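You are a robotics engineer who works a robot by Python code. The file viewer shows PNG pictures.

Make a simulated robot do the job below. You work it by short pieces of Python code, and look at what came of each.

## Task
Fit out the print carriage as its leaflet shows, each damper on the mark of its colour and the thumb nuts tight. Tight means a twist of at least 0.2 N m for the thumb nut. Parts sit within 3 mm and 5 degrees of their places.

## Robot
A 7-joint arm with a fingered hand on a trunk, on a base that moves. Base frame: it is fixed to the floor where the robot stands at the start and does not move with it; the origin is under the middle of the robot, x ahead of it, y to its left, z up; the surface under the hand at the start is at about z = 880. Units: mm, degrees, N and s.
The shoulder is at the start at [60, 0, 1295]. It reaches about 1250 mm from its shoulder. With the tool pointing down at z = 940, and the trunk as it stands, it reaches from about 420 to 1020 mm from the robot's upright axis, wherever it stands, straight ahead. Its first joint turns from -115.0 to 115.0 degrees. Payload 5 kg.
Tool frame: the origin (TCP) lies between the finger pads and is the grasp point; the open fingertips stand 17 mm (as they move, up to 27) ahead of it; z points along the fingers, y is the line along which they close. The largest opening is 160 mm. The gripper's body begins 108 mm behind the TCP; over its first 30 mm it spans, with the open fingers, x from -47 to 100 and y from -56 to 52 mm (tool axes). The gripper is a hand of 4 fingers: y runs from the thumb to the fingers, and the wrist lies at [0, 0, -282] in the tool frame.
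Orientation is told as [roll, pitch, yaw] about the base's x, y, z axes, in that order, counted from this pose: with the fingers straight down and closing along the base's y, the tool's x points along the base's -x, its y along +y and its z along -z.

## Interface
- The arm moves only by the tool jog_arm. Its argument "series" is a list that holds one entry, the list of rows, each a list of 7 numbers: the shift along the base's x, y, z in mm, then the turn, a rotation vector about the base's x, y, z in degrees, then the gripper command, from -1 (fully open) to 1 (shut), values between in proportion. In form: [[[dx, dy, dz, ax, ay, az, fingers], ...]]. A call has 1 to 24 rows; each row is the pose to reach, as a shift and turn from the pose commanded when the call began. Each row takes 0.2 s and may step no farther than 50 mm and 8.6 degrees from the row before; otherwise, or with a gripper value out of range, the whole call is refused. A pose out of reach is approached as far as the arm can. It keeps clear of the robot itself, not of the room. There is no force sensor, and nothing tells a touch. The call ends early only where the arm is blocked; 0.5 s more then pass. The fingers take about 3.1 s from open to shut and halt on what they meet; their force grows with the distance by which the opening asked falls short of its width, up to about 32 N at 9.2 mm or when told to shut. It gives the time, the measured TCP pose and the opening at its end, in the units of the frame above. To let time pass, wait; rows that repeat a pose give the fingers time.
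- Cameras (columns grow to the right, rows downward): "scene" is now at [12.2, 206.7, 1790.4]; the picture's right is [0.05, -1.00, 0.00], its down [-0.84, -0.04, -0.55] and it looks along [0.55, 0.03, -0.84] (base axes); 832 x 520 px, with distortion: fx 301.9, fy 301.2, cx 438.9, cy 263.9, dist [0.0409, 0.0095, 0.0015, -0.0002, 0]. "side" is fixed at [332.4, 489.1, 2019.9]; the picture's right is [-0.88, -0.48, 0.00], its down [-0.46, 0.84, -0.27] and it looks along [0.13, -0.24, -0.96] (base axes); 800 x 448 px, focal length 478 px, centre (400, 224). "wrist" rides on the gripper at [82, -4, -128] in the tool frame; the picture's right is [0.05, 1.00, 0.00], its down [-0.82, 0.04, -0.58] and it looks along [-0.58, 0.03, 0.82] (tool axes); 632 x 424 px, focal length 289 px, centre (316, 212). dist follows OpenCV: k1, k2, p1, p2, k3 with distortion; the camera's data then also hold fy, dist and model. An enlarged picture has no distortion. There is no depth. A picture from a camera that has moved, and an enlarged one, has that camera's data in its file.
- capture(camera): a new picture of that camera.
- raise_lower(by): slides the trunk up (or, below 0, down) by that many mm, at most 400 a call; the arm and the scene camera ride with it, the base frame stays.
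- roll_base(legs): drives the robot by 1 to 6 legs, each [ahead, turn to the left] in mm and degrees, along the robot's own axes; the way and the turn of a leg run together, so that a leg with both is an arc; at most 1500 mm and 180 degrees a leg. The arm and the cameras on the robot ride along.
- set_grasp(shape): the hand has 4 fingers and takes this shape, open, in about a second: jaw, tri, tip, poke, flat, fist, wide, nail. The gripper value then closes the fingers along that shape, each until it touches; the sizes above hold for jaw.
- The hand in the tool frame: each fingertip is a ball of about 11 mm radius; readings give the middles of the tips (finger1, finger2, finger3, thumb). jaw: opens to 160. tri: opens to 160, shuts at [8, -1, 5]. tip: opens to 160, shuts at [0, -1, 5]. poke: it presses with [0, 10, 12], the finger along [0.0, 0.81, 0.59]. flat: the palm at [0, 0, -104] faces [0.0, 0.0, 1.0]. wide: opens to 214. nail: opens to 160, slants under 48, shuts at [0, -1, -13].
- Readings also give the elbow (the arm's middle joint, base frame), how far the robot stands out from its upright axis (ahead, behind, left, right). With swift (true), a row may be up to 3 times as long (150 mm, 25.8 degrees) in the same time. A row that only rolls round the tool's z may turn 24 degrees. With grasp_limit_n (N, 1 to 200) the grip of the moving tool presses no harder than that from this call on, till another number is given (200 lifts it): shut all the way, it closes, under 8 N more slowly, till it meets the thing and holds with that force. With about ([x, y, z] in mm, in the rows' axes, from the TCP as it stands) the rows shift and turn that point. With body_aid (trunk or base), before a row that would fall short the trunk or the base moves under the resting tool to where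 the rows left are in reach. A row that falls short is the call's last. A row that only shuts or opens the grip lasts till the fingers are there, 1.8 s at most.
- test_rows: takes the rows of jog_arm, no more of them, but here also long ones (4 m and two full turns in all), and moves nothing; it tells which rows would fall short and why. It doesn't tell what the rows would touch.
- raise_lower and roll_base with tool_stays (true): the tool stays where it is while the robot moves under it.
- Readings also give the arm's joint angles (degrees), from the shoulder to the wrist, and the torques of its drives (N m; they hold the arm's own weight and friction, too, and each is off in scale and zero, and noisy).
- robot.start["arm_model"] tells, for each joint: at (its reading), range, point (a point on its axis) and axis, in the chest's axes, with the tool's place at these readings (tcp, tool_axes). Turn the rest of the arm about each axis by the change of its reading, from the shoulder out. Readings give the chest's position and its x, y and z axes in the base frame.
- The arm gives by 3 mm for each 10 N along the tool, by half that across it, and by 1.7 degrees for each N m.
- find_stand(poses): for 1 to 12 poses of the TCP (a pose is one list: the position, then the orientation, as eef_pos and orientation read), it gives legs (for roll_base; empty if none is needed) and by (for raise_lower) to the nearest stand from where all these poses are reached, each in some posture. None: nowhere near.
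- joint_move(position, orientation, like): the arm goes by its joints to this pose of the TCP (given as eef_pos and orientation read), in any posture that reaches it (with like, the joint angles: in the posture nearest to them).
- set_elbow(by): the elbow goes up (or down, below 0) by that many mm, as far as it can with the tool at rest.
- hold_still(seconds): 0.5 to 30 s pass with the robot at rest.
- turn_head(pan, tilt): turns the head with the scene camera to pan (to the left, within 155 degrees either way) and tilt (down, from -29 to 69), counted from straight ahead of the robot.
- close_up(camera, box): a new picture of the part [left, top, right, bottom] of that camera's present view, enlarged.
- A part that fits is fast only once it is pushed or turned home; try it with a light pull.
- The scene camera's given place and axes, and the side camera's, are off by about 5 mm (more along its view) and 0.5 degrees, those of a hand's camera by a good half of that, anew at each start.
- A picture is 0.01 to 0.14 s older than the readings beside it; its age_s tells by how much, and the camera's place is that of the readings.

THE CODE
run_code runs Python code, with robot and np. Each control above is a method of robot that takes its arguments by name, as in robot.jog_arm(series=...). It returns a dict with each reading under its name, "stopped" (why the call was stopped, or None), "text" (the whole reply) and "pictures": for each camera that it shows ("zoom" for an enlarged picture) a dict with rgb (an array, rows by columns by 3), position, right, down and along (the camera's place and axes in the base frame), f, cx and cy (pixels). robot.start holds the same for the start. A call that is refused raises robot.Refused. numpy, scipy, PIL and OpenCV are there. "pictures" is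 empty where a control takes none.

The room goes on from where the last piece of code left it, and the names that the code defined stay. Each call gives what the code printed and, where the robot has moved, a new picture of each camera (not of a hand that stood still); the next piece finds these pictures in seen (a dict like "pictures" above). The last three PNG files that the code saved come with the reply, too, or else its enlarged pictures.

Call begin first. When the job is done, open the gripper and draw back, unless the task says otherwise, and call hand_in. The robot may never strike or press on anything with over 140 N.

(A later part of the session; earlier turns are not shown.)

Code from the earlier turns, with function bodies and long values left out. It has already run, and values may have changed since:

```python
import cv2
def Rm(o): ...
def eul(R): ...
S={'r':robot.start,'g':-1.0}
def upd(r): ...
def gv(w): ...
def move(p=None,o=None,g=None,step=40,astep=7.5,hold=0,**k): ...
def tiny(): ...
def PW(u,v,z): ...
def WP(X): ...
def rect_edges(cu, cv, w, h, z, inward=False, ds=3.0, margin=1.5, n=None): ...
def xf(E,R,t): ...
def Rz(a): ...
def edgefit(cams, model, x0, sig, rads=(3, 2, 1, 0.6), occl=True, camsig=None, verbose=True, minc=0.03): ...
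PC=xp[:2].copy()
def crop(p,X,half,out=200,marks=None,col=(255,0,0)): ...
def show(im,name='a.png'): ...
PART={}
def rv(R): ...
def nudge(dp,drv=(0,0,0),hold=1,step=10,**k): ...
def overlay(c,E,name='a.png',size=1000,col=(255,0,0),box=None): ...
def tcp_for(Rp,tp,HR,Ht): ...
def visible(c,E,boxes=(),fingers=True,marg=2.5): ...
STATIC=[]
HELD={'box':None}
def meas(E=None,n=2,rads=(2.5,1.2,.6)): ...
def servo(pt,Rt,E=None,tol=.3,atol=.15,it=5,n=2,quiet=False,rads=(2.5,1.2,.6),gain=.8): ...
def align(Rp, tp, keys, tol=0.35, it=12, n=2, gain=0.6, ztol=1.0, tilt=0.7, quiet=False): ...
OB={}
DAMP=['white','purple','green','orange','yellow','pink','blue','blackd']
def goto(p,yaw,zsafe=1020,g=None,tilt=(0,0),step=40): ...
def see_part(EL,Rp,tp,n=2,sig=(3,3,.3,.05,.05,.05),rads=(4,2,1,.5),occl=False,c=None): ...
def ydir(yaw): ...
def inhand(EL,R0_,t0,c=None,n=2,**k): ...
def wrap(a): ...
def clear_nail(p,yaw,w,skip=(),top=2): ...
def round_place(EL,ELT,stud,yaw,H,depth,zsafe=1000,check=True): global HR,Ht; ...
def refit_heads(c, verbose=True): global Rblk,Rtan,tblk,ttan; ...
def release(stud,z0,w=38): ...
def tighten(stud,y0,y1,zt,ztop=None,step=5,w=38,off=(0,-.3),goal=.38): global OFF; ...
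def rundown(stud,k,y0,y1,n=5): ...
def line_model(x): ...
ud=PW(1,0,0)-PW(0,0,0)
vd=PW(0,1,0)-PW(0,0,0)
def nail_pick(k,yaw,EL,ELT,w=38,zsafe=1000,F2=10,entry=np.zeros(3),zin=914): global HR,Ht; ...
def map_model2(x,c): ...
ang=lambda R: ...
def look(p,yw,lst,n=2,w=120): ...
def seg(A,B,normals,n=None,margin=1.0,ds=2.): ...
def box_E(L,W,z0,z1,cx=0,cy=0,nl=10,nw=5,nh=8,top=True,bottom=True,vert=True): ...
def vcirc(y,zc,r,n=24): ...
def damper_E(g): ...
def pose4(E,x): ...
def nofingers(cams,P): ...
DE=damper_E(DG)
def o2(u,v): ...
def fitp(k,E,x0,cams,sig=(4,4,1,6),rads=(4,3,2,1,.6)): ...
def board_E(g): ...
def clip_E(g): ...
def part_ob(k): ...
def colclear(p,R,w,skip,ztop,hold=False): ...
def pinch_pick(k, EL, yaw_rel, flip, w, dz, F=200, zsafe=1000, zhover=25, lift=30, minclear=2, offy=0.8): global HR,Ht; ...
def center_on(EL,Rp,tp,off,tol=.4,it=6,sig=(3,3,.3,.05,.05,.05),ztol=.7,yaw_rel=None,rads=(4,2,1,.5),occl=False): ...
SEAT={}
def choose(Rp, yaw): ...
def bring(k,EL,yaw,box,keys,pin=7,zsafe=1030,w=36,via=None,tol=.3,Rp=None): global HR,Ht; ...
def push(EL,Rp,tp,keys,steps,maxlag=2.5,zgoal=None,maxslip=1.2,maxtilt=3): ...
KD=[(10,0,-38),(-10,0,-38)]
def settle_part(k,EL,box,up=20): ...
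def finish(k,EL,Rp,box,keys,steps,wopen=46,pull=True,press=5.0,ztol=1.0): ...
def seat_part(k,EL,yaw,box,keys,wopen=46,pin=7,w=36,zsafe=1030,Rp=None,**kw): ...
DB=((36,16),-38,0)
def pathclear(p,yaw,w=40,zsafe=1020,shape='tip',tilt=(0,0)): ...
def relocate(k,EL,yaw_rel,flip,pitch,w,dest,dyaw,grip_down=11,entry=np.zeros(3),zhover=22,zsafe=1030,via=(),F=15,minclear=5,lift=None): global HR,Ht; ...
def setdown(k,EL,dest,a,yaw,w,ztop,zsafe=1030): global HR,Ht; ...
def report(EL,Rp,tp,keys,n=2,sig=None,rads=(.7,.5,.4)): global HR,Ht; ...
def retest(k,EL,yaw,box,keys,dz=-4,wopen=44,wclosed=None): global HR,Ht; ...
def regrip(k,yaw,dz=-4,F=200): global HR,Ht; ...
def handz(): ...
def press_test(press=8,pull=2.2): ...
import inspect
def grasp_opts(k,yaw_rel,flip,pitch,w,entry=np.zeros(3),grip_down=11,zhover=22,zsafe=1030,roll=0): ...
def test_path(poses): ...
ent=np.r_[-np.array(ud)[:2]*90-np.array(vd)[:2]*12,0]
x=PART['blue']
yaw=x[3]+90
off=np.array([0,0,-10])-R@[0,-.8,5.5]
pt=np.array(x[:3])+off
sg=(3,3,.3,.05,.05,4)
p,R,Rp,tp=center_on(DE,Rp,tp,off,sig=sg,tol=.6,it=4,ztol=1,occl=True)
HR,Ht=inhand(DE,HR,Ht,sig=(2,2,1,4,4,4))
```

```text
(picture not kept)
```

```python
tiny()
def hand_rep(Rp,tp,keys,quiet=False):
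    p,R=meas(); keys=np.array(keys,float); e=(p+(Ht+keys@HR.T)@R.T)-(tp+keys@Rp.T); ea=WP(e+[*PC,0]); lag=p-S['cp']
    if not quiet: print('off',ea.mean(0),'rot',rv(R@HR@Rp.T).round(1),'lag %.1f'%lag[2],'inl %.2f'%S['inf']['inl'])
    return ea,lag
def push2(Rp,tp,keys,steps,maxlag=2.2):
    for d in steps:
        nudge([0,0,-d]); e,lag=hand_rep(Rp,tp,keys)
        if lag[2]>maxlag: break
    return e,lag
def home(Rp,tp,keys,press=5,pull=1.1):
    e,lag=hand_rep(Rp,tp,keys,True)
    for f in (.7,1):
        nudge([0,0,lag[2]-press*f-.4],hold=2); e,lag=hand_rep(Rp,tp,keys)
    if not pull: 
        nudge([0,0,lag[2]-.5]); return None
    nudge([0,0,lag[2]+.2]); e,lag=hand_rep(Rp,tp,keys); z0=e[:,2].mean(); fast=False
    for i in range(5):
        nudge([0,0,.45]); e,lag=hand_rep(Rp,tp,keys,True); dz=e[:,2].mean()-z0; print('pull: rose %.2f lag %.2f'%(dz,lag[2]))
        if lag[2]<-pull and dz<1: fast=True; break
        if dz>1.3: break
    print('FAST' if fast else 'LOOSE')
    nudge([0,0,lag[2]-dz-2]); e,lag=hand_rep(Rp,tp,keys,True); nudge([0,0,lag[2]-.5]); return fast
Rp,tp=bring('blue',DE,114.4,DB,KD,zsafe=1040); S['Rp']=Rp
e,lag=push2(Rp,tp,KD,[1.7,1.7,2,2,2,1.5,1.5,1.5])
c=S['cam']; show(crop(c,tp,45,700))
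```

```text
clear (51.3, 'pink') (8.0, 'pink')
in hand t [ 0.01 -0.23 -4.62] tilt [ 1.67 -2.04 89.82] n 65 inl 0.97
align 6 it True err [-0.19 -0.18  0.18 -0.18 -0.21  0.13] rot [ 0.16 -0.07  0.09] n 238 inl 0.98
off [-0.05  0.42  6.86] rot [-0.2  0.1 -0.1] lag -0.1 inl 0.97
off [-0.31  0.73  5.43] rot [-0.2  0.1 -0.1] lag 0.2 inl 0.98
off [0.2  0.46 3.1 ] rot [-0.2  0.1  0.4] lag -0.1 inl 0.97
off [0.16 0.41 1.09] rot [-0.2  0.1  0.4] lag -0.1 inl 0.99
off [-0.16  0.45 -0.47] rot [-0.2  0.1  0.4] lag 0.3 inl 0.98
off [-0.23 -0.   -0.56] rot [-0.1  0.   0.4] lag 1.7 inl 0.99
off [-0.3   0.09 -0.93] rot [-0.1  0.   0.4] lag 2.8 inl 0.98
at 1796 s; pictures: scene, wrist, side, t.png, a.png
```

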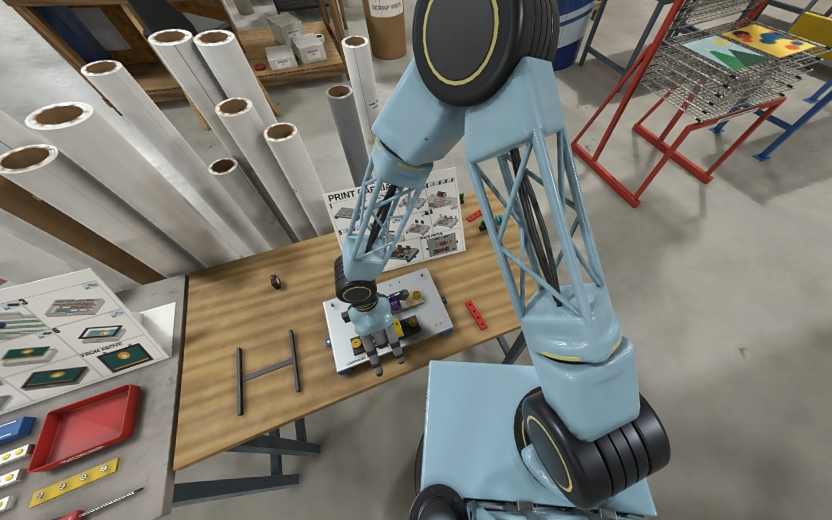

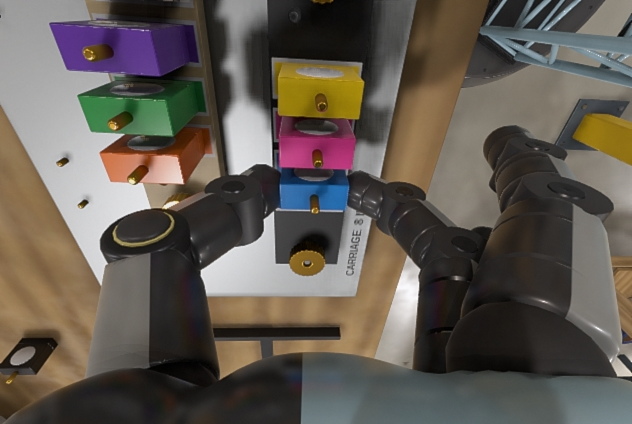

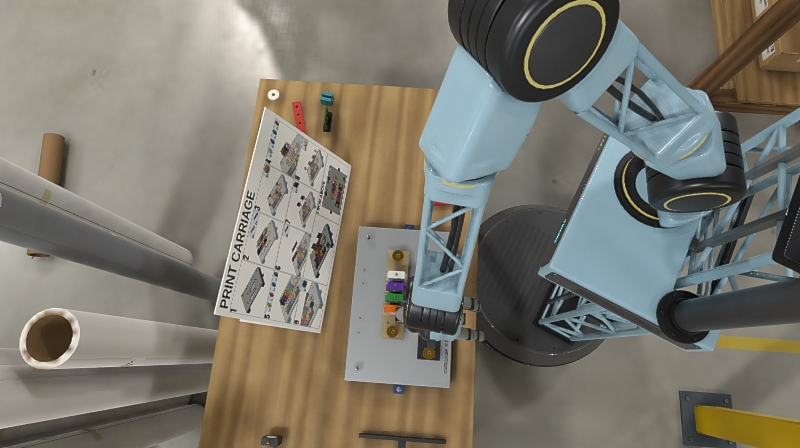

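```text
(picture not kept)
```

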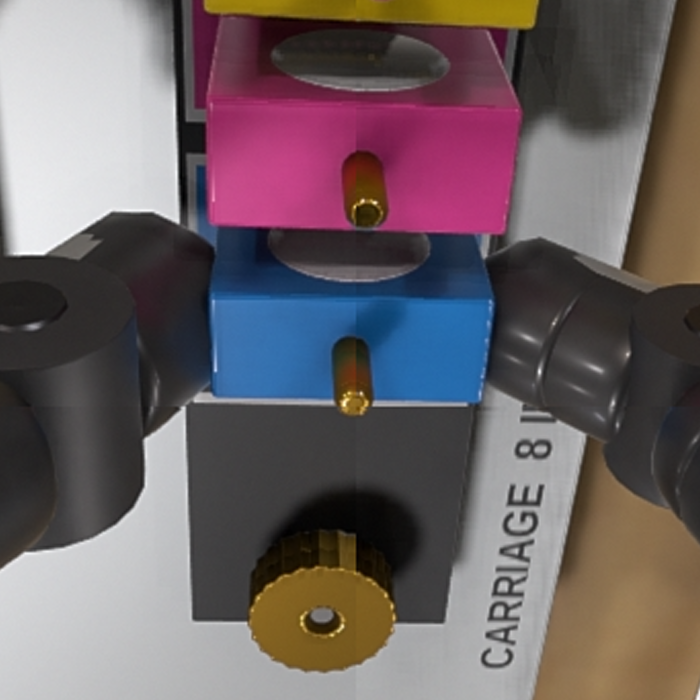

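```python
tiny()
ok=home(Rp,tp,KD)
if ok:
    move(g=gv(44),hold=3); HELD['box']=None; settle_part('blue',DE,DB)
```

```text
off [-0.27  0.13 -1.14] rot [-0.  -0.   0.4] lag 3.7 inl 0.99
off [-0.38  0.24 -1.35] rot [-0.1 -0.   0.4] lag 5.2 inl 0.98
off [-0.21  0.09 -0.75] rot [-0.1  0.1  0.4] lag 0.4 inl 0.98
pull: rose 0.19 lag 0.14
pull: rose 0.25 lag -0.25
pull: rose 0.26 lag -0.69
pull: rose 0.25 lag -1.15
FAST
part off(u,v,z) [-0.4  -0.14 -0.48] rot [-0.02 -0.14  0.52] n 53 inl 0.98
at 1804 s; pictures: scene, wrist, side, t.png
```

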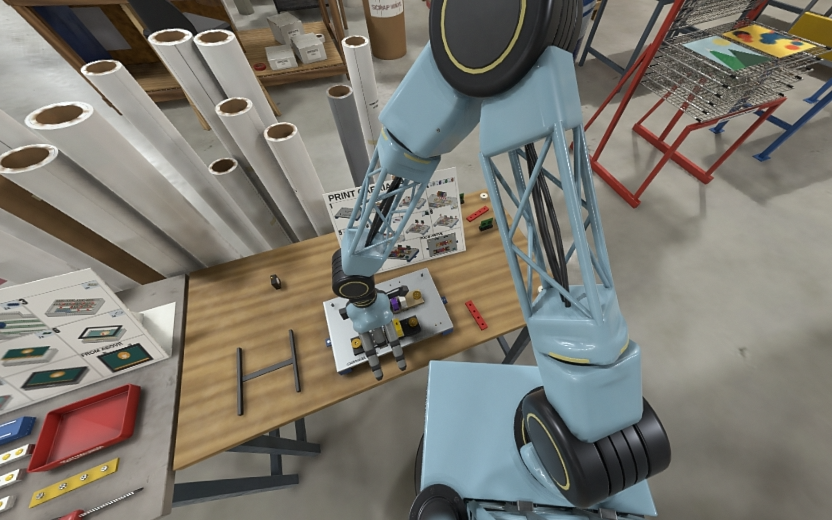

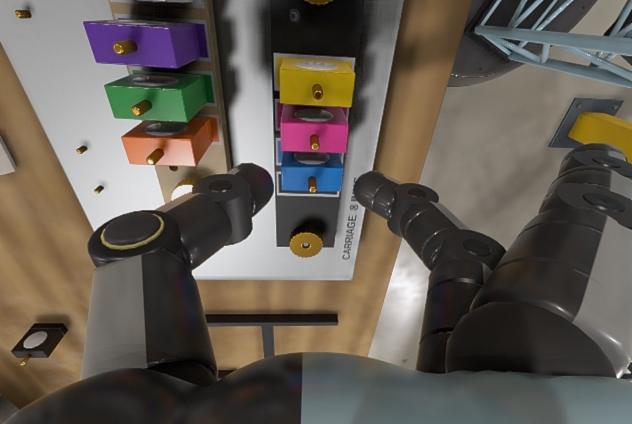

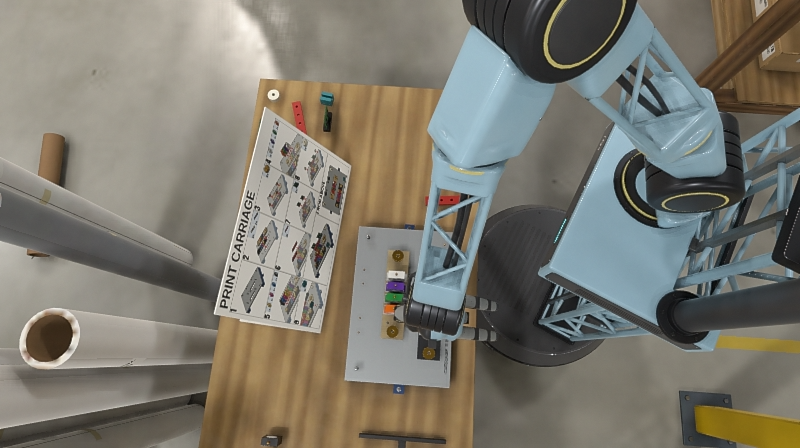

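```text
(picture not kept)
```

```python
tiny()
print(PART['blackd'])
move(np.r_[S['cp'][:2],1020],step=20)
pinch_pick('blackd',DE,90,180,48,-4,zsafe=1020)
im=overlay(S['tcam'],S['hE'],box=(.35,.25,.65,.6),size=700)
```

```text
[ 490.93  777.94  917.4  -155.36]
yaw 114.6 clear (27.5, 'blue') (55.9, 'H1') (55.9, 'H1')
centred 1 [ 0.16 -0.51  1.11] dyaw 0.1 part [490.49 777.13 917.27] inl 0.78
centred 0 [ 0.37 -0.15  0.86] dyaw 0.1 part [490.5  777.44 917.36] inl 0.80
in hand t [-0.7  -1.16 -5.22] tilt [ -0.18   1.31 -89.89] n 69 inl 0.86
w 32.2
in hand t [-0.24 -1.17 -5.81] tilt [  0.08   1.06 -89.88] n 68 inl 0.93
w 32.2 [ 30.5  94.9   3.4 -29.7  94.7   4. ]
at 1818 s; pictures: scene, wrist, side, t.png, a.png
```

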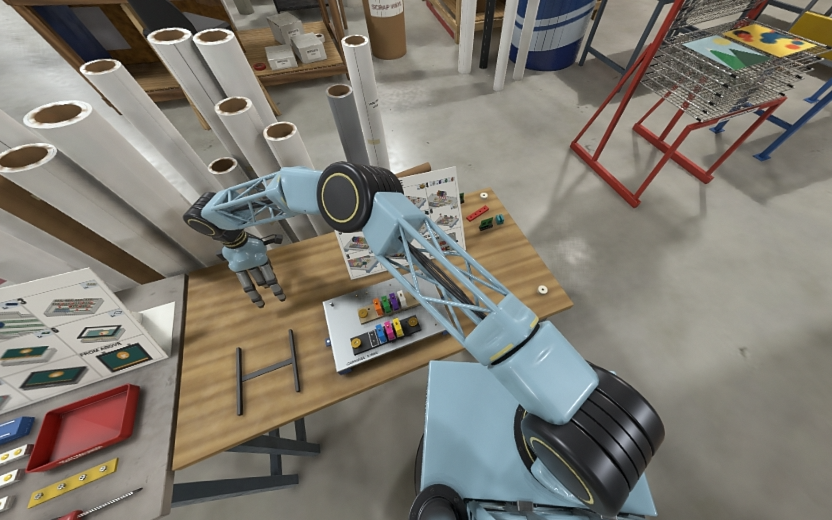

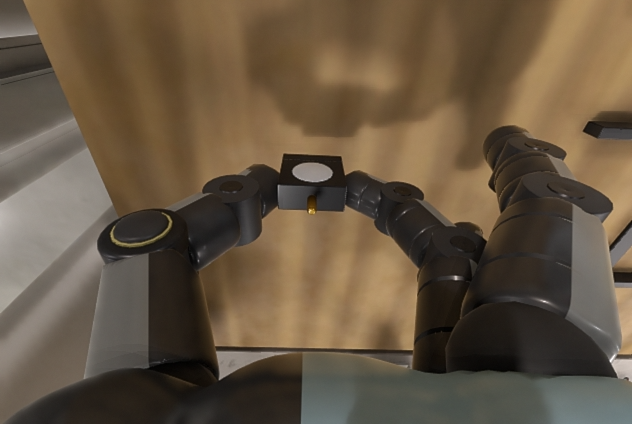

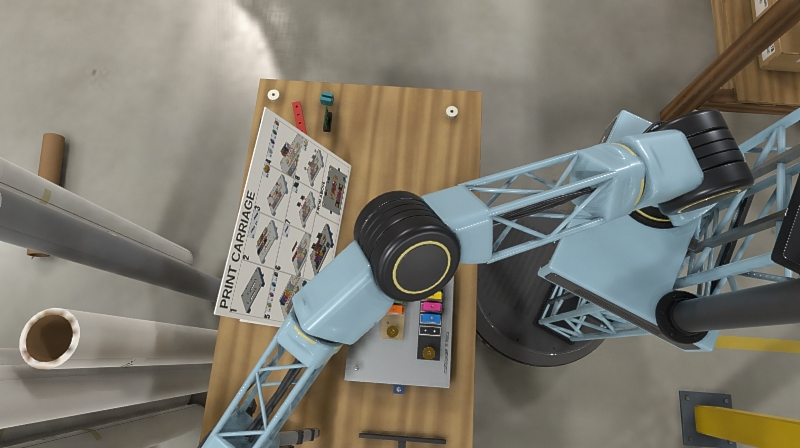

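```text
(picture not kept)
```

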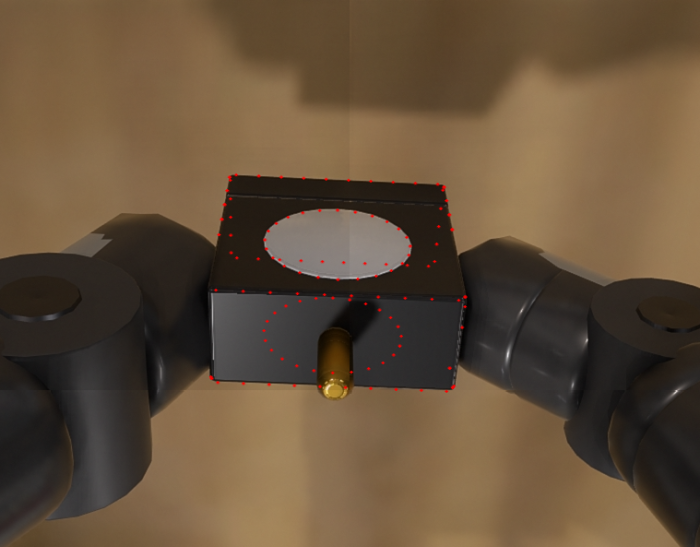

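```python
tiny()
def bring2(k,yaw,box,keys,pin=7,zsafe=1040,w=36,tol=.3,Rp=None,EL=None,shape='tip'):
    global HR,Ht
    R0_,tp=SEAT[k]; Rp=choose(R0_,yaw) if Rp is None else Rp; HELD['box']=box
    pt,Rt=tcp_for(Rp,tp+[0,0,pin+12],HR,Ht); e=eul(Rt); e[2]=yaw+wrap(e[2]-yaw)
    pc=pathclear(pt,e[2],w,zsafe,shape); col=colclear(pt-[0,0,pin+12],e[2],w,[],zsafe,True); print('clear',pc,col); assert pc[0]>20 and col[0]>0
    goto(pt,e[2],zsafe=zsafe,tilt=e[:2])
    if EL is not None: HR,Ht=inhand(EL,HR,Ht,sig=(.5,.5,.5,1,1,1),n=4)
    align(Rp,tp+[0,0,pin+5],keys,tol=.8,it=3,quiet=True)
    align(Rp,tp+[0,0,pin+1.3],keys,tol=tol,ztol=.7)
    return Rp,tp
move(np.r_[S['cp'][:2],1000],step=20)
HR,Ht=inhand(DE,HR,Ht,sig=(1,1,1,2,2,2),n=3)
Rp,tp=bring2('blackd',114.4,DB,KD); S['Rp']=Rp
e,lag=push2(Rp,tp,KD,[1.7,1.7,2,2,2,1.5,1.5,1.5])
c=S['cam']; show(crop(c,tp,45,700))
```

```text
in hand t [-0.31 -1.15 -5.75] tilt [  0.06   1.08 -89.99] n 71 inl 0.99
clear (51.0, 'blue') (7.5, 'blue')
align 9 it True err [ 0.09 -0.1  -0.55  0.07 -0.07 -0.43] rot [ 0.03 -0.35  0.09] n 184 inl 0.96
off [-0.28  0.14  6.97] rot [-0.   0.3 -0.1] lag 1.0 inl 0.96
off [-0.17 -0.65  5.41] rot [-0.   0.3 -0.1] lag 1.1 inl 0.97
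off [-0.38 -0.41  3.98] rot [-0.   0.3 -0.1] lag 1.7 inl 0.96
off [-0.06 -0.37  1.22] rot [-0.   0.4 -0.1] lag 0.9 inl 0.95
off [ 0.06 -0.41 -1.08] rot [ 0.   0.3 -0.1] lag 0.6 inl 0.97
off [-0.53 -0.21 -1.12] rot [ 0.   0.3 -0.1] lag 2.1 inl 0.95
off [-0.67  0.03 -1.46] rot [-0.   0.2  0.1] lag 3.2 inl 0.95
at 1834 s; pictures: scene, wrist, side, t.png, a.png
```

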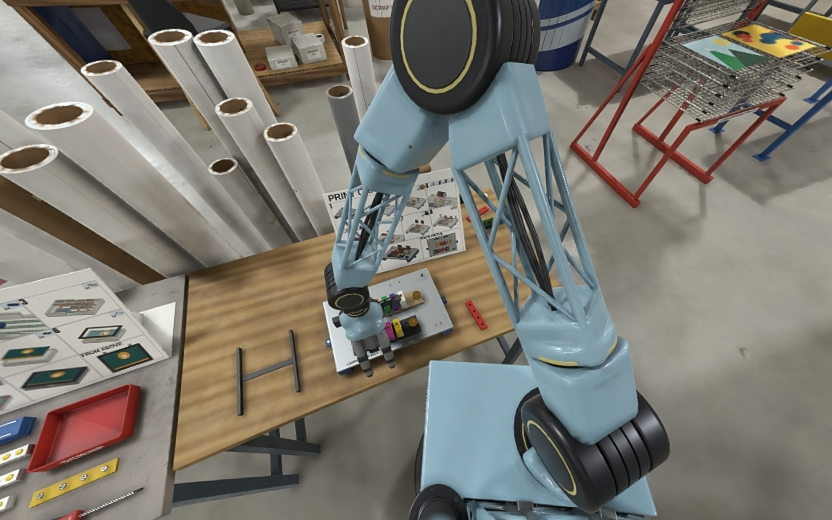

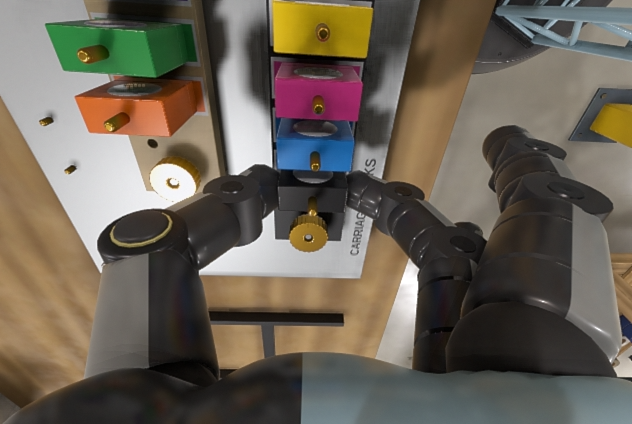

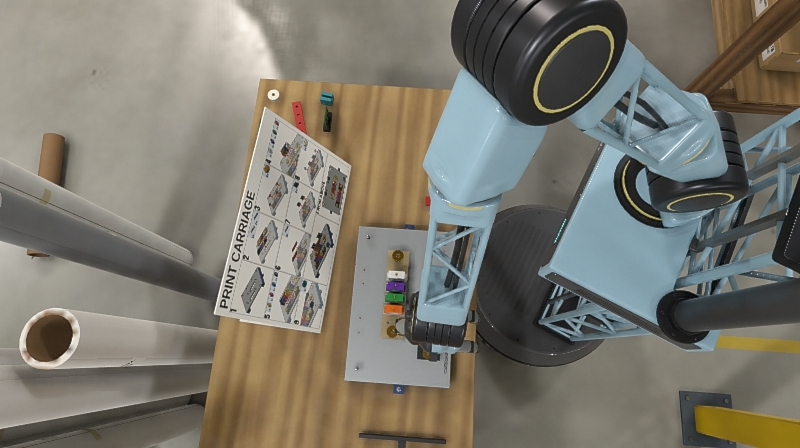

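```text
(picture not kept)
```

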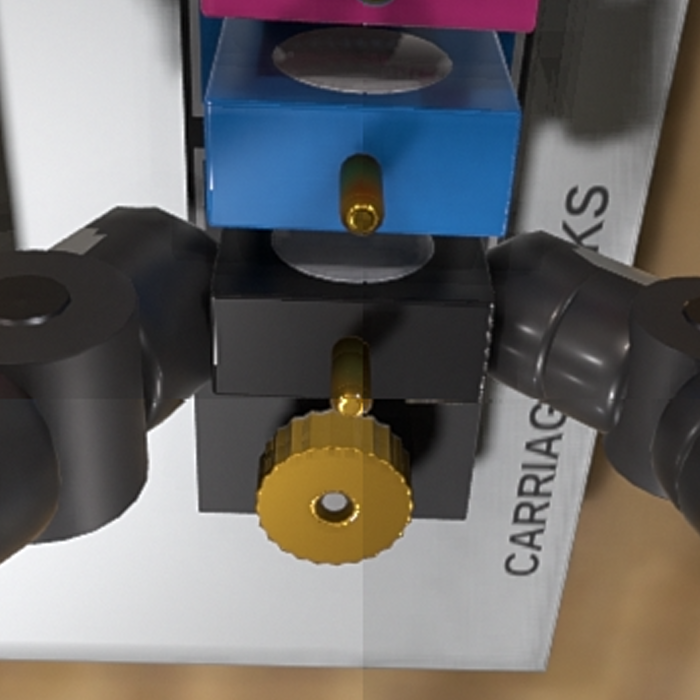

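```python
tiny()
ok=home(Rp,tp,KD,press=5.5,pull=.85)
if ok:
    move(g=gv(44),hold=3); HELD['box']=None; settle_part('blackd',DE,DB)
```

```text
off [-0.68  0.03 -1.44] rot [-0.   0.2  0.3] lag 4.3 inl 0.96
off [-0.61  0.22 -1.77] rot [0.  0.3 0.3] lag 5.6 inl 0.96
off [-0.6   0.06 -1.09] rot [-0.1  0.4  0.3] lag 0.5 inl 0.96
pull: rose 0.31 lag 0.33
pull: rose 1.16 lag 0.73
pull: rose 1.95 lag 1.08
LOOSE
at 1838 s; pictures: scene, wrist, side, t.png
```

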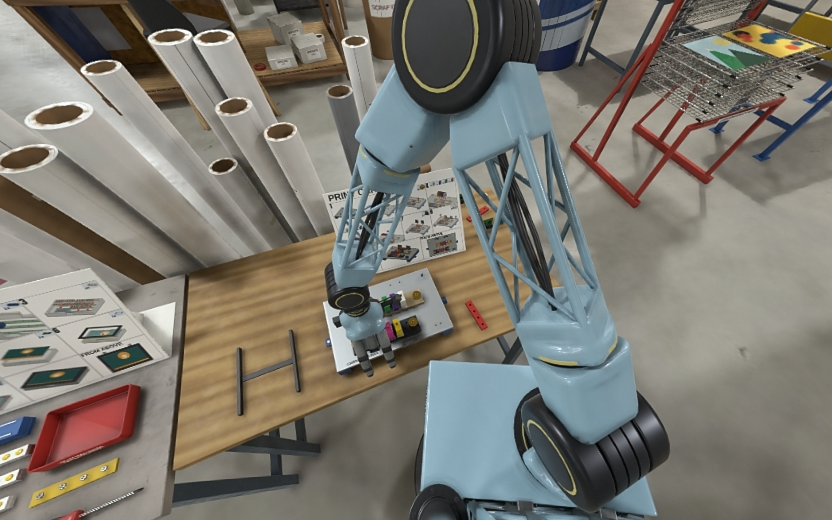

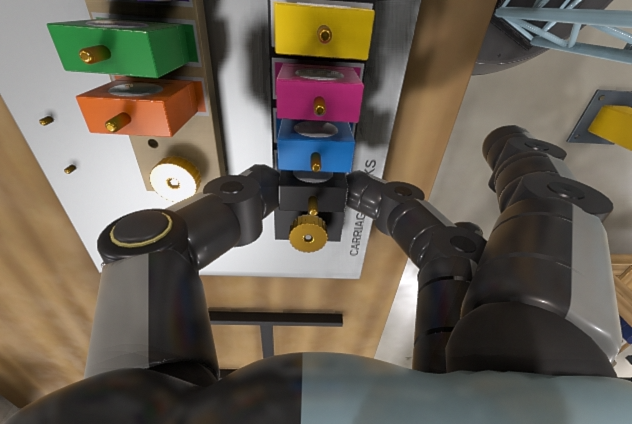

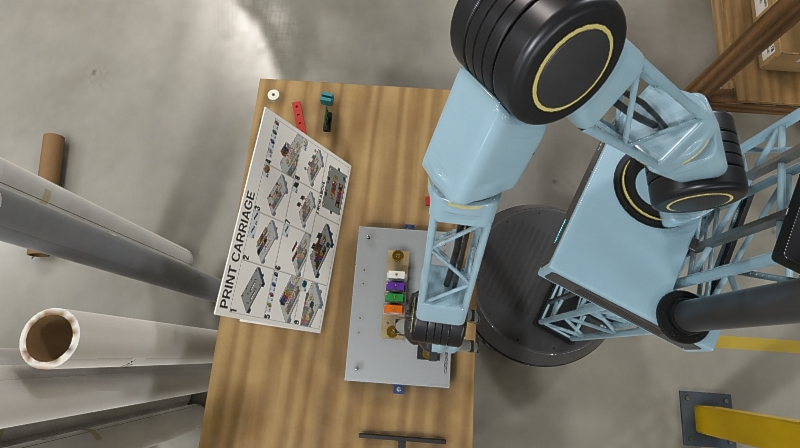

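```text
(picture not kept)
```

```python
tiny()
def hand_rep(Rp,tp,keys,quiet=False):
    p,R=meas(); keys=np.array(keys,float); e=(p+(Ht+keys@HR.T)@R.T)-(tp+keys@Rp.T); ea=WP(e+[*PC,0]); lag=p-S['cp']
    if not quiet: print('off',ea.mean(0),'rot',rv(R@HR@Rp.T).round(1),'lag',WP(lag+[*PC,0]).round(1),'inl %.2f'%S['inf']['inl'])
    return ea,lag
e,lag=hand_rep(Rp,tp,KD)
for i in range(3):
    nudge([0,0,-2],hold=3); e,lag=hand_rep(Rp,tp,KD)
upd(robot.hold_still(seconds=1.5))
for i in range(3):
    nudge([0,0,2 if i<2 else lag[2]-.8],hold=1); e,lag=hand_rep(Rp,tp,KD)
z0=e[:,2].mean()
for i in range(5):
    nudge([0,0,.45]); e,lag=hand_rep(Rp,tp,KD)
    if lag[2]<-.9 or e[:,2].mean()-z0>1.5: break
```

```text
off [-0.17  0.2  -1.27] rot [-0.   0.3  0.4] lag [ 0.6 -0.   0.7] inl 0.96
off [-0.51  0.38 -1.67] rot [-0.1  0.3  0.4] lag [0.3 0.2 2.3] inl 0.95
off [-0.59  0.45 -1.83] rot [-0.1  0.3  0.4] lag [0.2 0.2 4.2] inl 0.95
off [-0.45  0.44 -2.11] rot [0.  0.3 0.4] lag [0.4 0.2 5.9] inl 0.96
off [-0.54  0.47 -1.84] rot [-0.1  0.3  0.4] lag [0.2 0.2 4.1] inl 0.96
off [-0.08  0.24 -1.46] rot [-0.   0.3  0.4] lag [0.7 0.  2.5] inl 0.96
off [-0.31  0.31 -1.3 ] rot [-0.1  0.3  0.4] lag [0.5 0.1 1. ] inl 0.95
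off [-0.58  0.48 -0.42] rot [-0.1  0.3  0.4] lag [0.2 0.3 1.4] inl 0.95
off [-0.58  0.46 -0.35] rot [-0.1  0.3  0.4] lag [0.2 0.2 1. ] inl 0.96
off [-0.59  0.45 -0.37] rot [-0.1  0.3  0.4] lag [0.2 0.2 0.5] inl 0.95
off [-0.7   0.45  0.43] rot [-0.1  0.3  0.4] lag [0.1 0.2 0.9] inl 0.96
at 1846 s; pictures: scene, wrist, side, t.png
```

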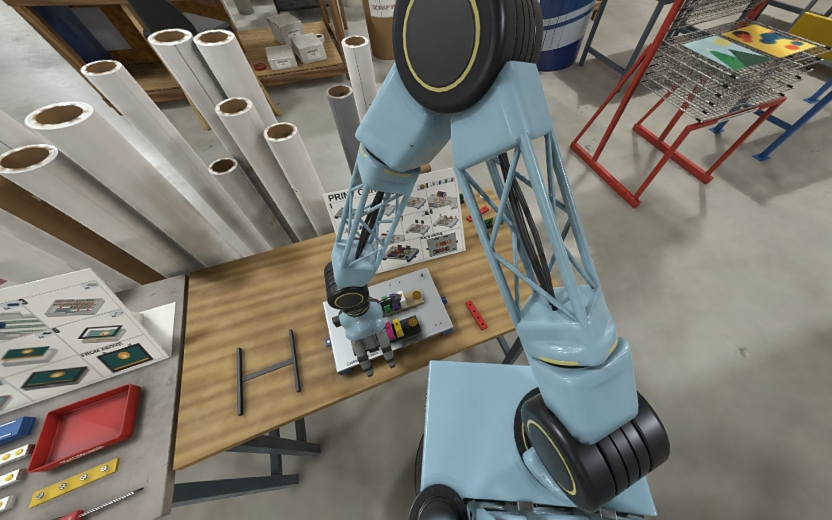

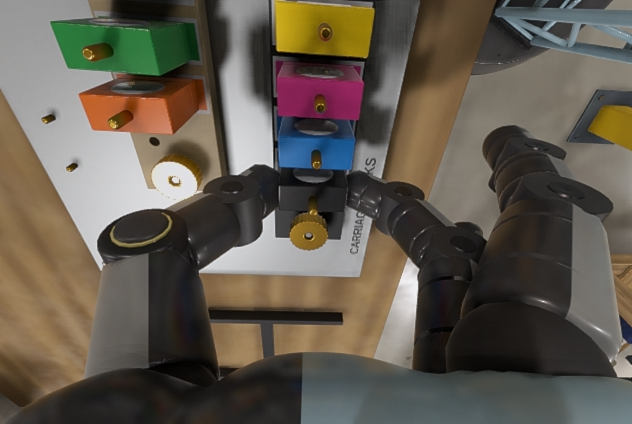

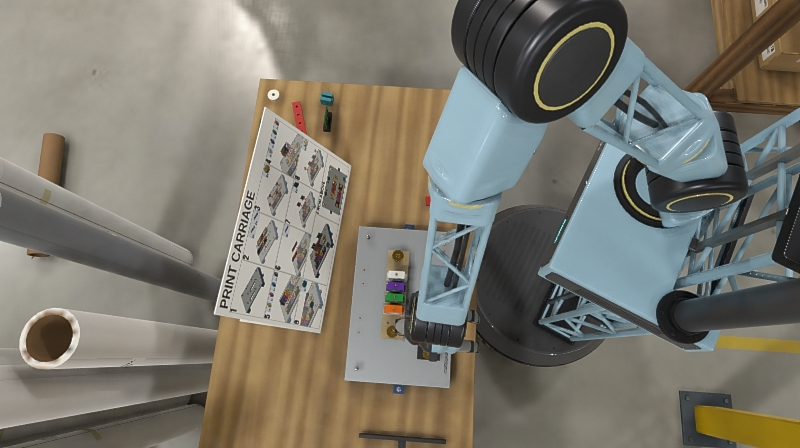

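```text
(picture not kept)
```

```python
tiny()
print('free rise in small steps')
for i in range(8):
    nudge([0,0,.45]); e,lag=hand_rep(Rp,tp,KD,True); print('%.2f/%.2f'%(e[:,2].mean(),lag[2]),end='  ')
print()
nudge([0,0,12],step=4); nudge([0,0,12],step=6)
p,R=meas(n=4); c=S['cam']
HR2,Ht2=inhand(DE,HR,Ht,c=c,sig=(1,1,1,2,2,2),rads=(1.5,1,.5))
im=overlay(S['tcam'],S['hE'],box=(.35,.25,.65,.6),size=800); print(Ht)
```

```text
free rise in small steps
1.14/1.15  1.14/0.70  1.12/0.22  1.97/0.63  1.95/0.16  2.65/0.40  3.79/1.09  3.82/0.67  
in hand t [-0.56 -0.86 -5.99] tilt [  0.38   1.77 -89.74] n 68 inl 0.88
[-0.31 -1.15 -5.75]
at 1852 s; pictures: scene, wrist, side, t.png, a.png
```

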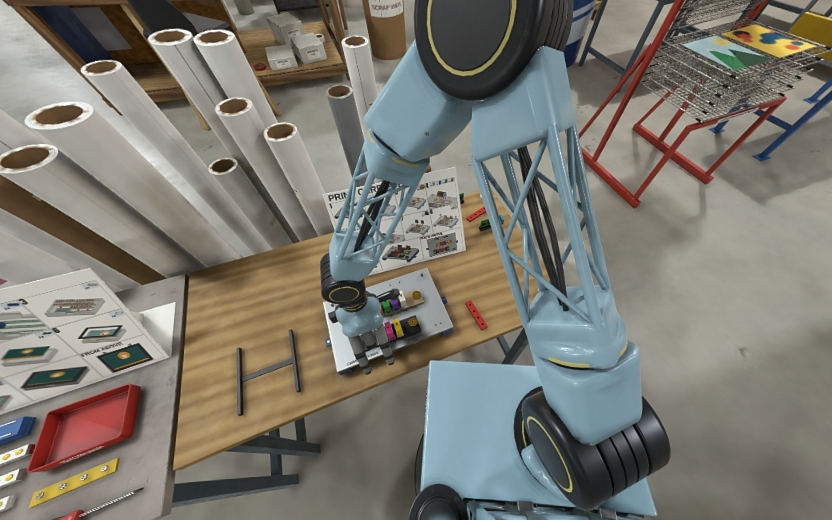

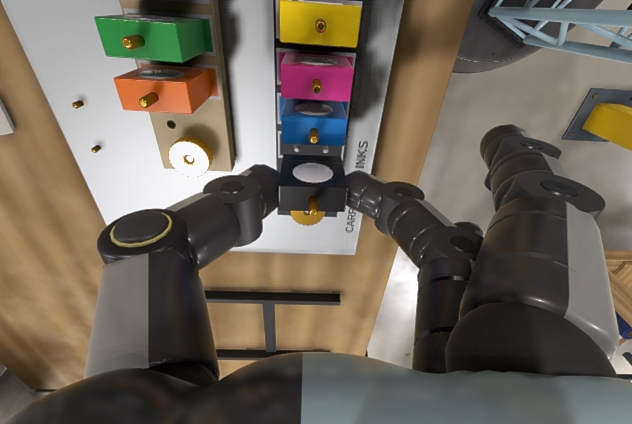

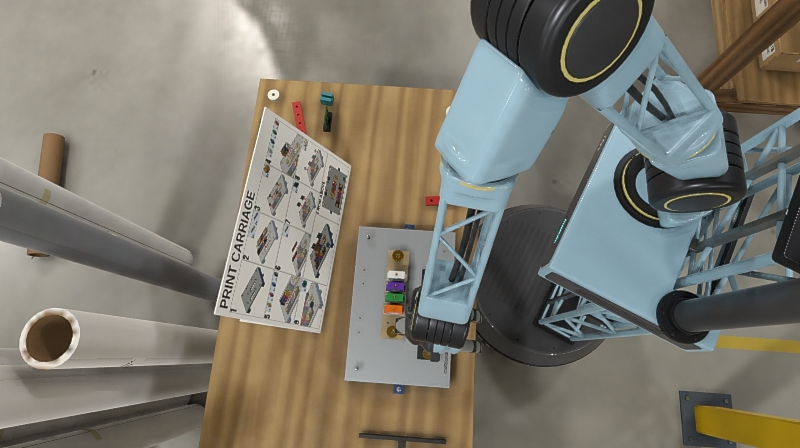

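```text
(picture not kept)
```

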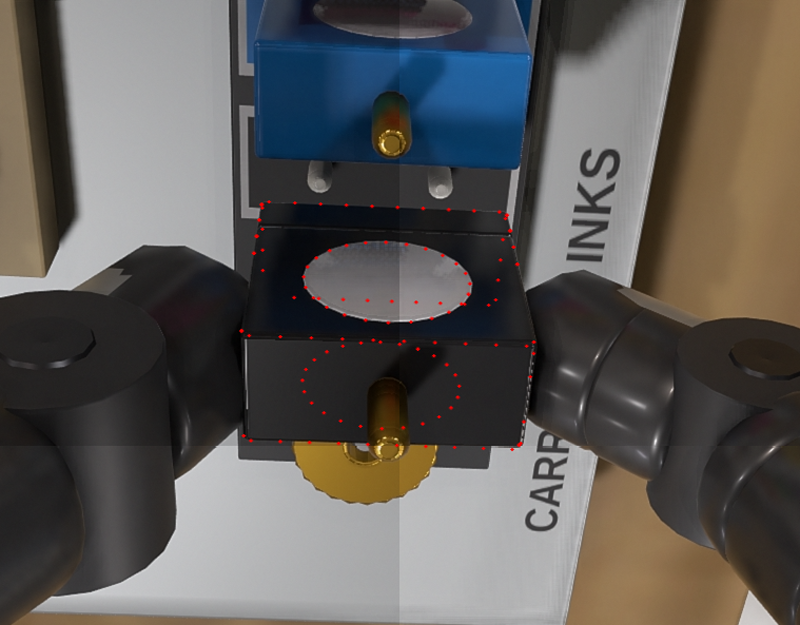

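```python
tiny()
HR=HR2; Ht=Ht2+np.array([.35,0,-.5])
align(Rp,tp+[0,0,12],KD,tol=.8,it=3,quiet=True)
align(Rp,tp+[0,0,8.3],KD,tol=.25,ztol=.7,tilt=.45)
e,lag=push2(Rp,tp,KD,[1.7,1.7,2,2,2,1.5,1.5,1.5],maxlag=2.6)
nudge([0,0,lag[2]-5.8],hold=2); e,lag=hand_rep(Rp,tp,KD)
nudge([0,0,lag[2]-.6]); e,lag=hand_rep(Rp,tp,KD); z0=e[:,2].mean()
for i in range(7):
    nudge([0,0,.45]); e,lag=hand_rep(Rp,tp,KD)
    if lag[2]<-1.2 or e[:,2].mean()-z0>1.5: break
```

```text
align 7 it True err [-0.1   0.07  0.44 -0.09  0.03  0.32] rot [-0.    0.38 -0.12] n 184 inl 0.96
off [-0.73 -0.3   6.39] rot [-0.  -0.4  0.1] lag [ 0.3 -0.   1.4] inl 0.96
off [-0.74 -0.11  4.67] rot [-0.  -0.4  0.1] lag [0.3 0.2 1.4] inl 0.95
off [-0.24 -0.21  2.2 ] rot [-0.  -0.4  0.1] lag [0.8 0.1 0.9] inl 0.97
off [-0.59 -0.15  0.73] rot [-0.  -0.4  0.1] lag [0.5 0.1 1.5] inl 0.96
off [-0.43 -0.1  -0.36] rot [-0.  -0.4  0.1] lag [0.6 0.2 2.4] inl 0.96
off [-0.44 -0.04 -0.63] rot [ 0.  -0.5 -0.3] lag [0.6 0.2 3.6] inl 0.95
off [-0.46 -0.02 -0.95] rot [ 0.1 -0.6 -0.3] lag [0.6 0.1 5.5] inl 0.95
off [-0.72  0.   -0.69] rot [ 0.  -0.5 -0.3] lag [0.3 0.2 0.9] inl 0.94
off [-0.76  0.08  0.26] rot [-0.  -0.5 -0.4] lag [0.3 0.3 1.4] inl 0.96
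off [-0.77  0.11  0.3 ] rot [-0.  -0.4 -0.4] lag [0.2 0.4 1. ] inl 0.96
off [-0.72 -0.65  0.97] rot [-0.  -0.5 -0.4] lag [ 0.3 -0.4  1.2] inl 0.95
at 1865 s; pictures: scene, wrist, side, t.png
```

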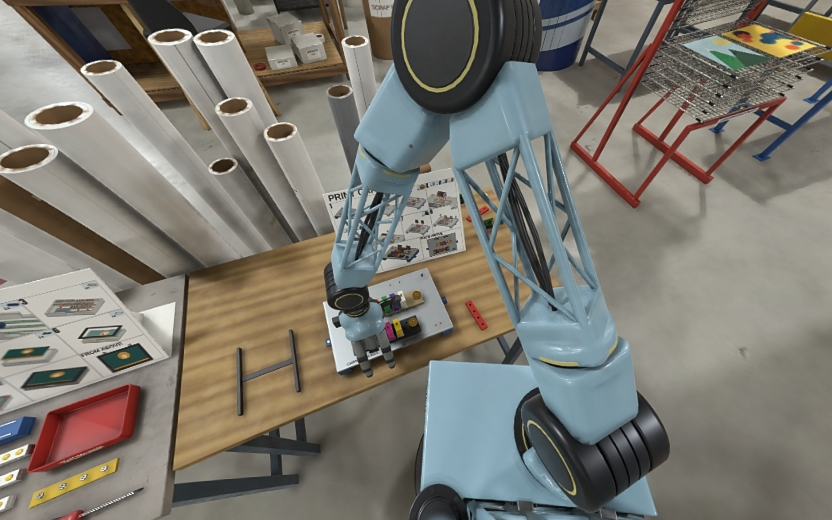

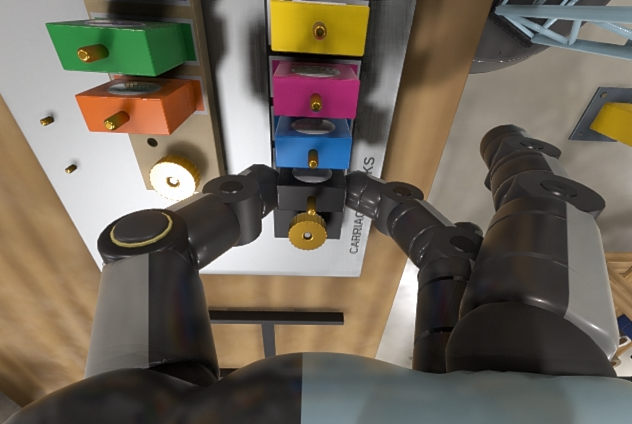

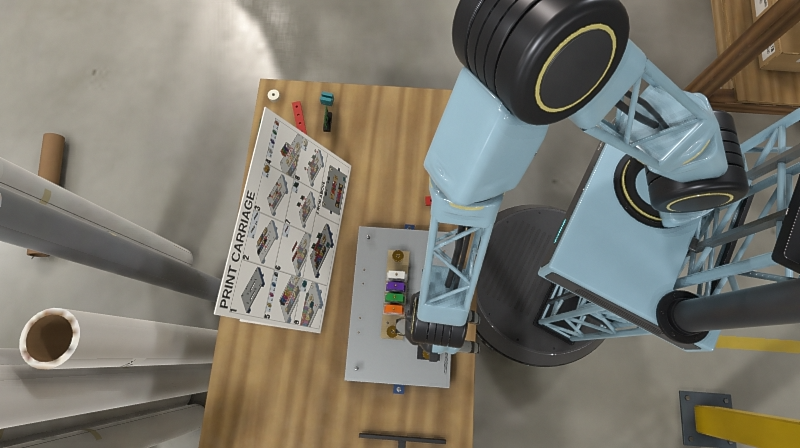

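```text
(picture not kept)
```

```python
tiny()
nudge(np.r_[np.array(ud)[:2]*.5+np.array(vd)[:2]*.3,-1.5]); e,lag=hand_rep(Rp,tp,KD)
nudge([0,0,lag[2]-4]); e,lag=hand_rep(Rp,tp,KD); nudge([0,0,lag[2]-1.4]); move(g=gv(44),hold=3); HELD['box']=None; settle_part('blackd',DE,DB,up=24)
def light_test(k,yaw,F=5,lift=(1,1,1,1),dz=-4,wopen=44):
    R0_,tp=SEAT[k]; Rt=Rm([0,0,yaw]); pt=tp+[0,0,dz]+ydir(yaw)*.5
    move(pt+[0,0,S['cp'][2]-pt[2]],Rt,hold=1); move(pt,Rt,step=8,hold=1); p,R=servo(pt,Rt,tol=.4,atol=.6,it=6,quiet=True)
    print('free lag',(p-S['cp']).round(1))
    move(g=1,hold=10,grasp_limit_n=F); upd(robot.hold_still(seconds=1.5)); ims=[]
    p0,R=meas(n=3); ims.append(crop(S['cam'],tp,30,400)); print('gripped lag',(p0-S['cp']).round(1),S['r']['gripper_width'])
    for d in lift:
        nudge([0,0,d]); p,R=meas(n=3); print('hand rose %.2f lag %.2f'%(p[2]-p0[2],(p-S['cp'])[2]))
    ims.append(crop(S['cam'],tp,30,400)); show(np.hstack(ims)); return p0
p0=light_test('blue',114.4)
```

```text
off [-0.05 -0.68 -0.27] rot [ 0.  -0.4 -0.4] lag [ 0.5 -0.7  1.4] inl 0.95
off [-0.19 -0.63 -0.8 ] rot [ 0.  -0.5 -0.4] lag [ 0.4 -0.7  3.5] inl 0.96
part off(u,v,z) [-0.36  0.46 -0.74] rot [-0.89 -0.05 -0.05] n 50 inl 0.82
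free lag [ 0.6 -1.1  0.9]
gripped lag [ 0.5 -0.7  0.7] 32.4
hand rose 0.76 lag 0.45
hand rose 2.54 lag 1.23
hand rose 4.36 lag 2.05
hand rose 4.31 lag 1.00
at 1881 s; pictures: scene, wrist, side, t.png, a.png
```

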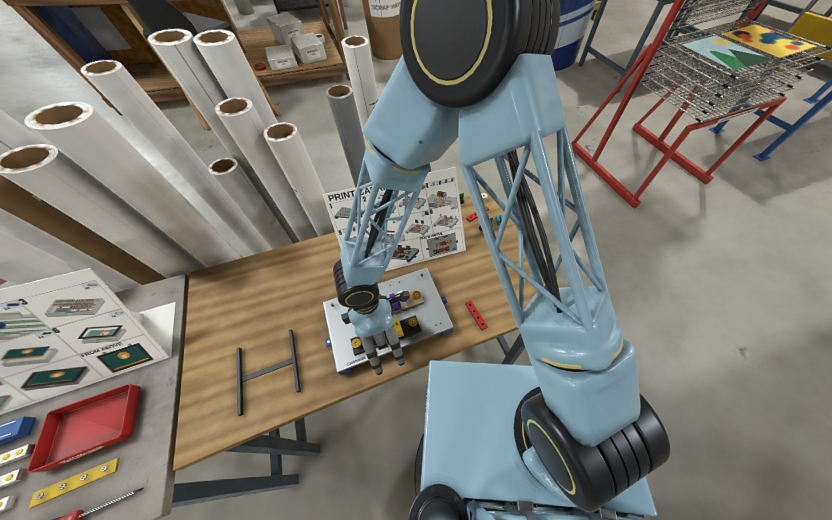

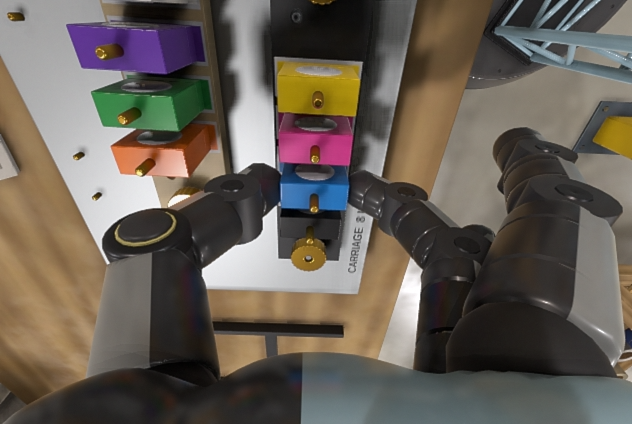

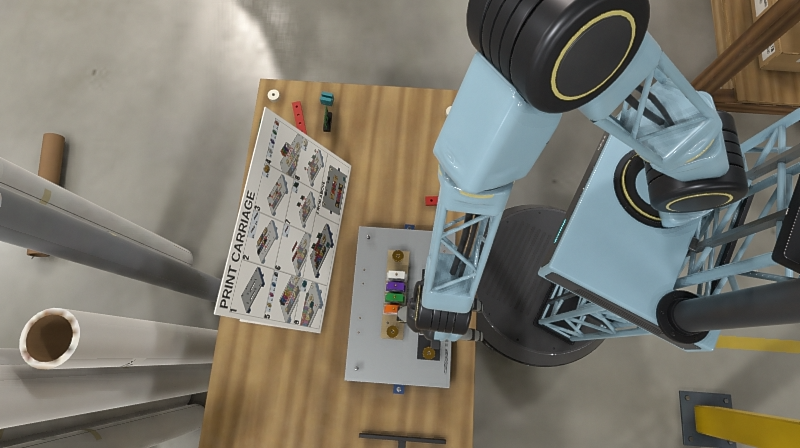

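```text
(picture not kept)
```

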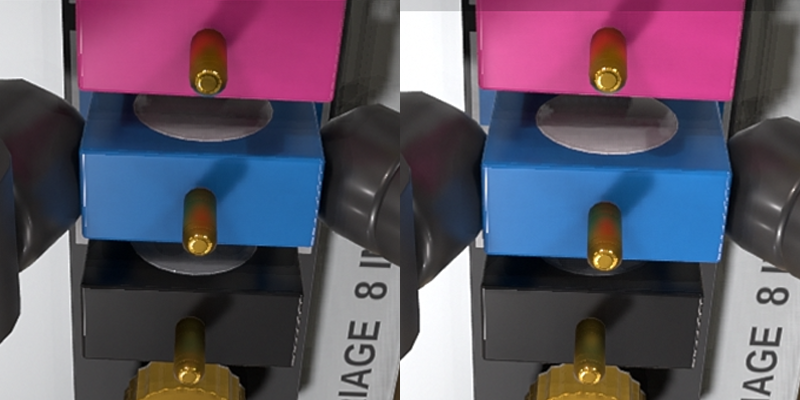

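```python
tiny()
tp=SEAT['blue'][1]; p,R=meas(); print(WP(p-p0+[*PC,0]))
nudge([0,0,-3]); p,R=meas(); e=tp+ydir(114.4)*.5-p; nudge([e[0]*.7,e[1]*.7,-2]); p,R=meas(); print(WP(p-p0+[*PC,0]),p-S['cp'])
nudge([0,0,(p-S['cp'])[2]-2.6]); p,R=meas(); print(WP(p-p0+[*PC,0]),p-S['cp'])
nudge([0,0,(p-S['cp'])[2]-1.3]); move(g=gv(44),hold=3); nudge([0,0,30])
```

```text
[ 0.01 -0.31  4.32]
[ 0.05 -0.24 -0.32] [ 0.05 -0.49  1.37]
[ 0.03 -0.18 -0.64] [ 0.1  -0.45  2.28]
at 1886 s; pictures: scene, wrist, side, t.png
```

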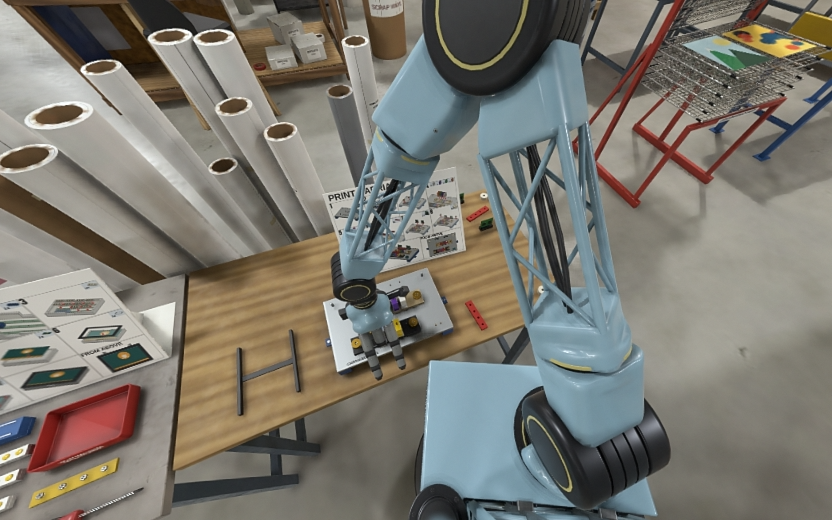

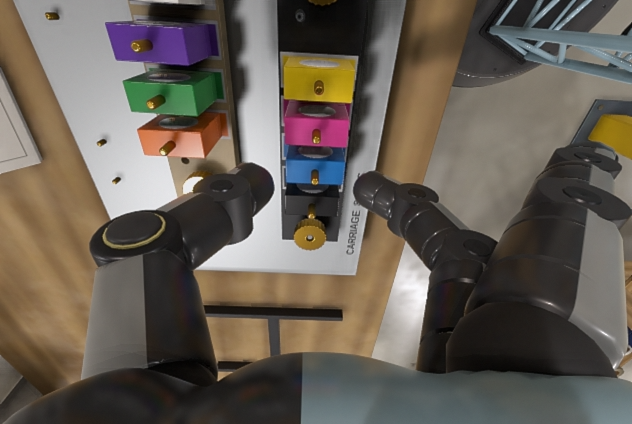

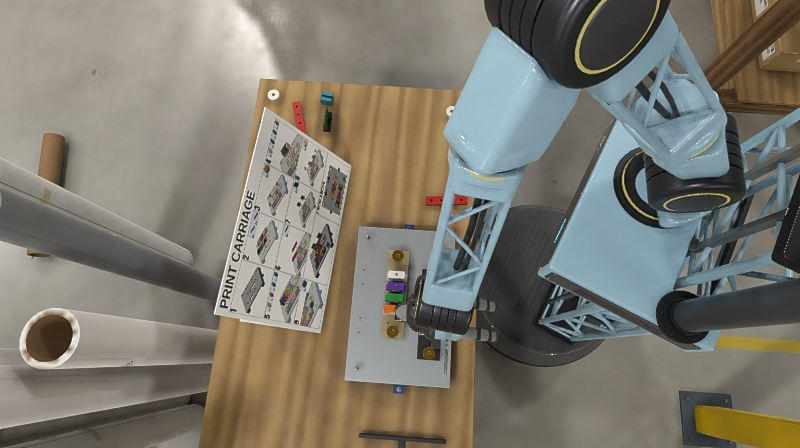

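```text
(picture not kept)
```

```python
tiny()
views=[]
move(np.r_[S['cp'][:2],1012],g=gv(70),step=20)
for uv in ((-70,-66),(-20,-25),(-30,17)):
    move(PW(*uv,1012),[0,0,114.4],hold=2); p,R=meas(n=4); views.append(S['cam']); print(S['inf']['n'],S['inf']['inl'])
TOP=rect_edges(0,0,36,16,0,n=(14,7))
DPOS={}
for k in DAMP:
    R0_,tp=SEAT[k]; tp=np.r_[tp[:2],969.4]; out=[]
    for c in views:
        oth=[b for b in STATIC if np.linalg.norm(b[1][:2]-tp[:2])>5]
        try:
            Ew=visible(c,xf(TOP,R0_,tp),oth); ELv=xf((Ew[0]-tp,Ew[1],Ew[2]),R0_.T,np.zeros(3))
            if len(ELv[0])<28: continue
            m=lambda x: xf(ELv,Rz(x[2])@R0_,tp+[x[0],x[1],x[3]])
            xx,inf=edgefit([c],m,np.zeros(4),[1.5,1.5,3,.1],rads=(1.5,1,.5),verbose=False)
            if inf['inl']>.7 and inf['n']>20: out.append([*WP(np.r_[xx[:2]+PC,0])[:2],xx[2],inf['n'],inf['inl']])
        except Exception as ex: print(k,ex)
    out=np.array(out); DPOS[k]=out; print(k,out.round(2).tolist())
show(cv2.resize(views[1]['rgb'],(1264,848),interpolation=cv2.INTER_AREA))
```

```text
219 0.8812785388127854
248 0.9556451612903226
275 0.9236363636363636
white [[-0.1, 0.02, 0.36, 21.0, 0.95]]
purple [[-0.05, -0.12, -0.36, 21.0, 1.0], [-0.03, 0.03, -0.04, 28.0, 1.0]]
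green [[-0.07, -0.11, -0.54, 21.0, 0.9], [-0.05, -0.02, -0.31, 28.0, 1.0]]
orange [[-0.0, 0.01, 0.39, 21.0, 1.0], [-0.03, -0.05, 0.45, 28.0, 0.96]]
yellow [[-0.04, -0.03, -0.16, 21.0, 1.0], [0.04, -0.0, -0.21, 21.0, 0.95]]
pink [[-0.1, 0.04, 0.02, 28.0, 1.0], [-0.12, -0.04, 0.06, 21.0, 1.0], [-0.05, -0.1, 0.09, 21.0, 1.0]]
blue [[-0.04, -0.47, 0.23, 28.0, 0.82]]
blackd [[0.32, 0.44, 0.07, 28.0, 0.89]]
at 1890 s; pictures: scene, wrist, side, t.png, a.png
```

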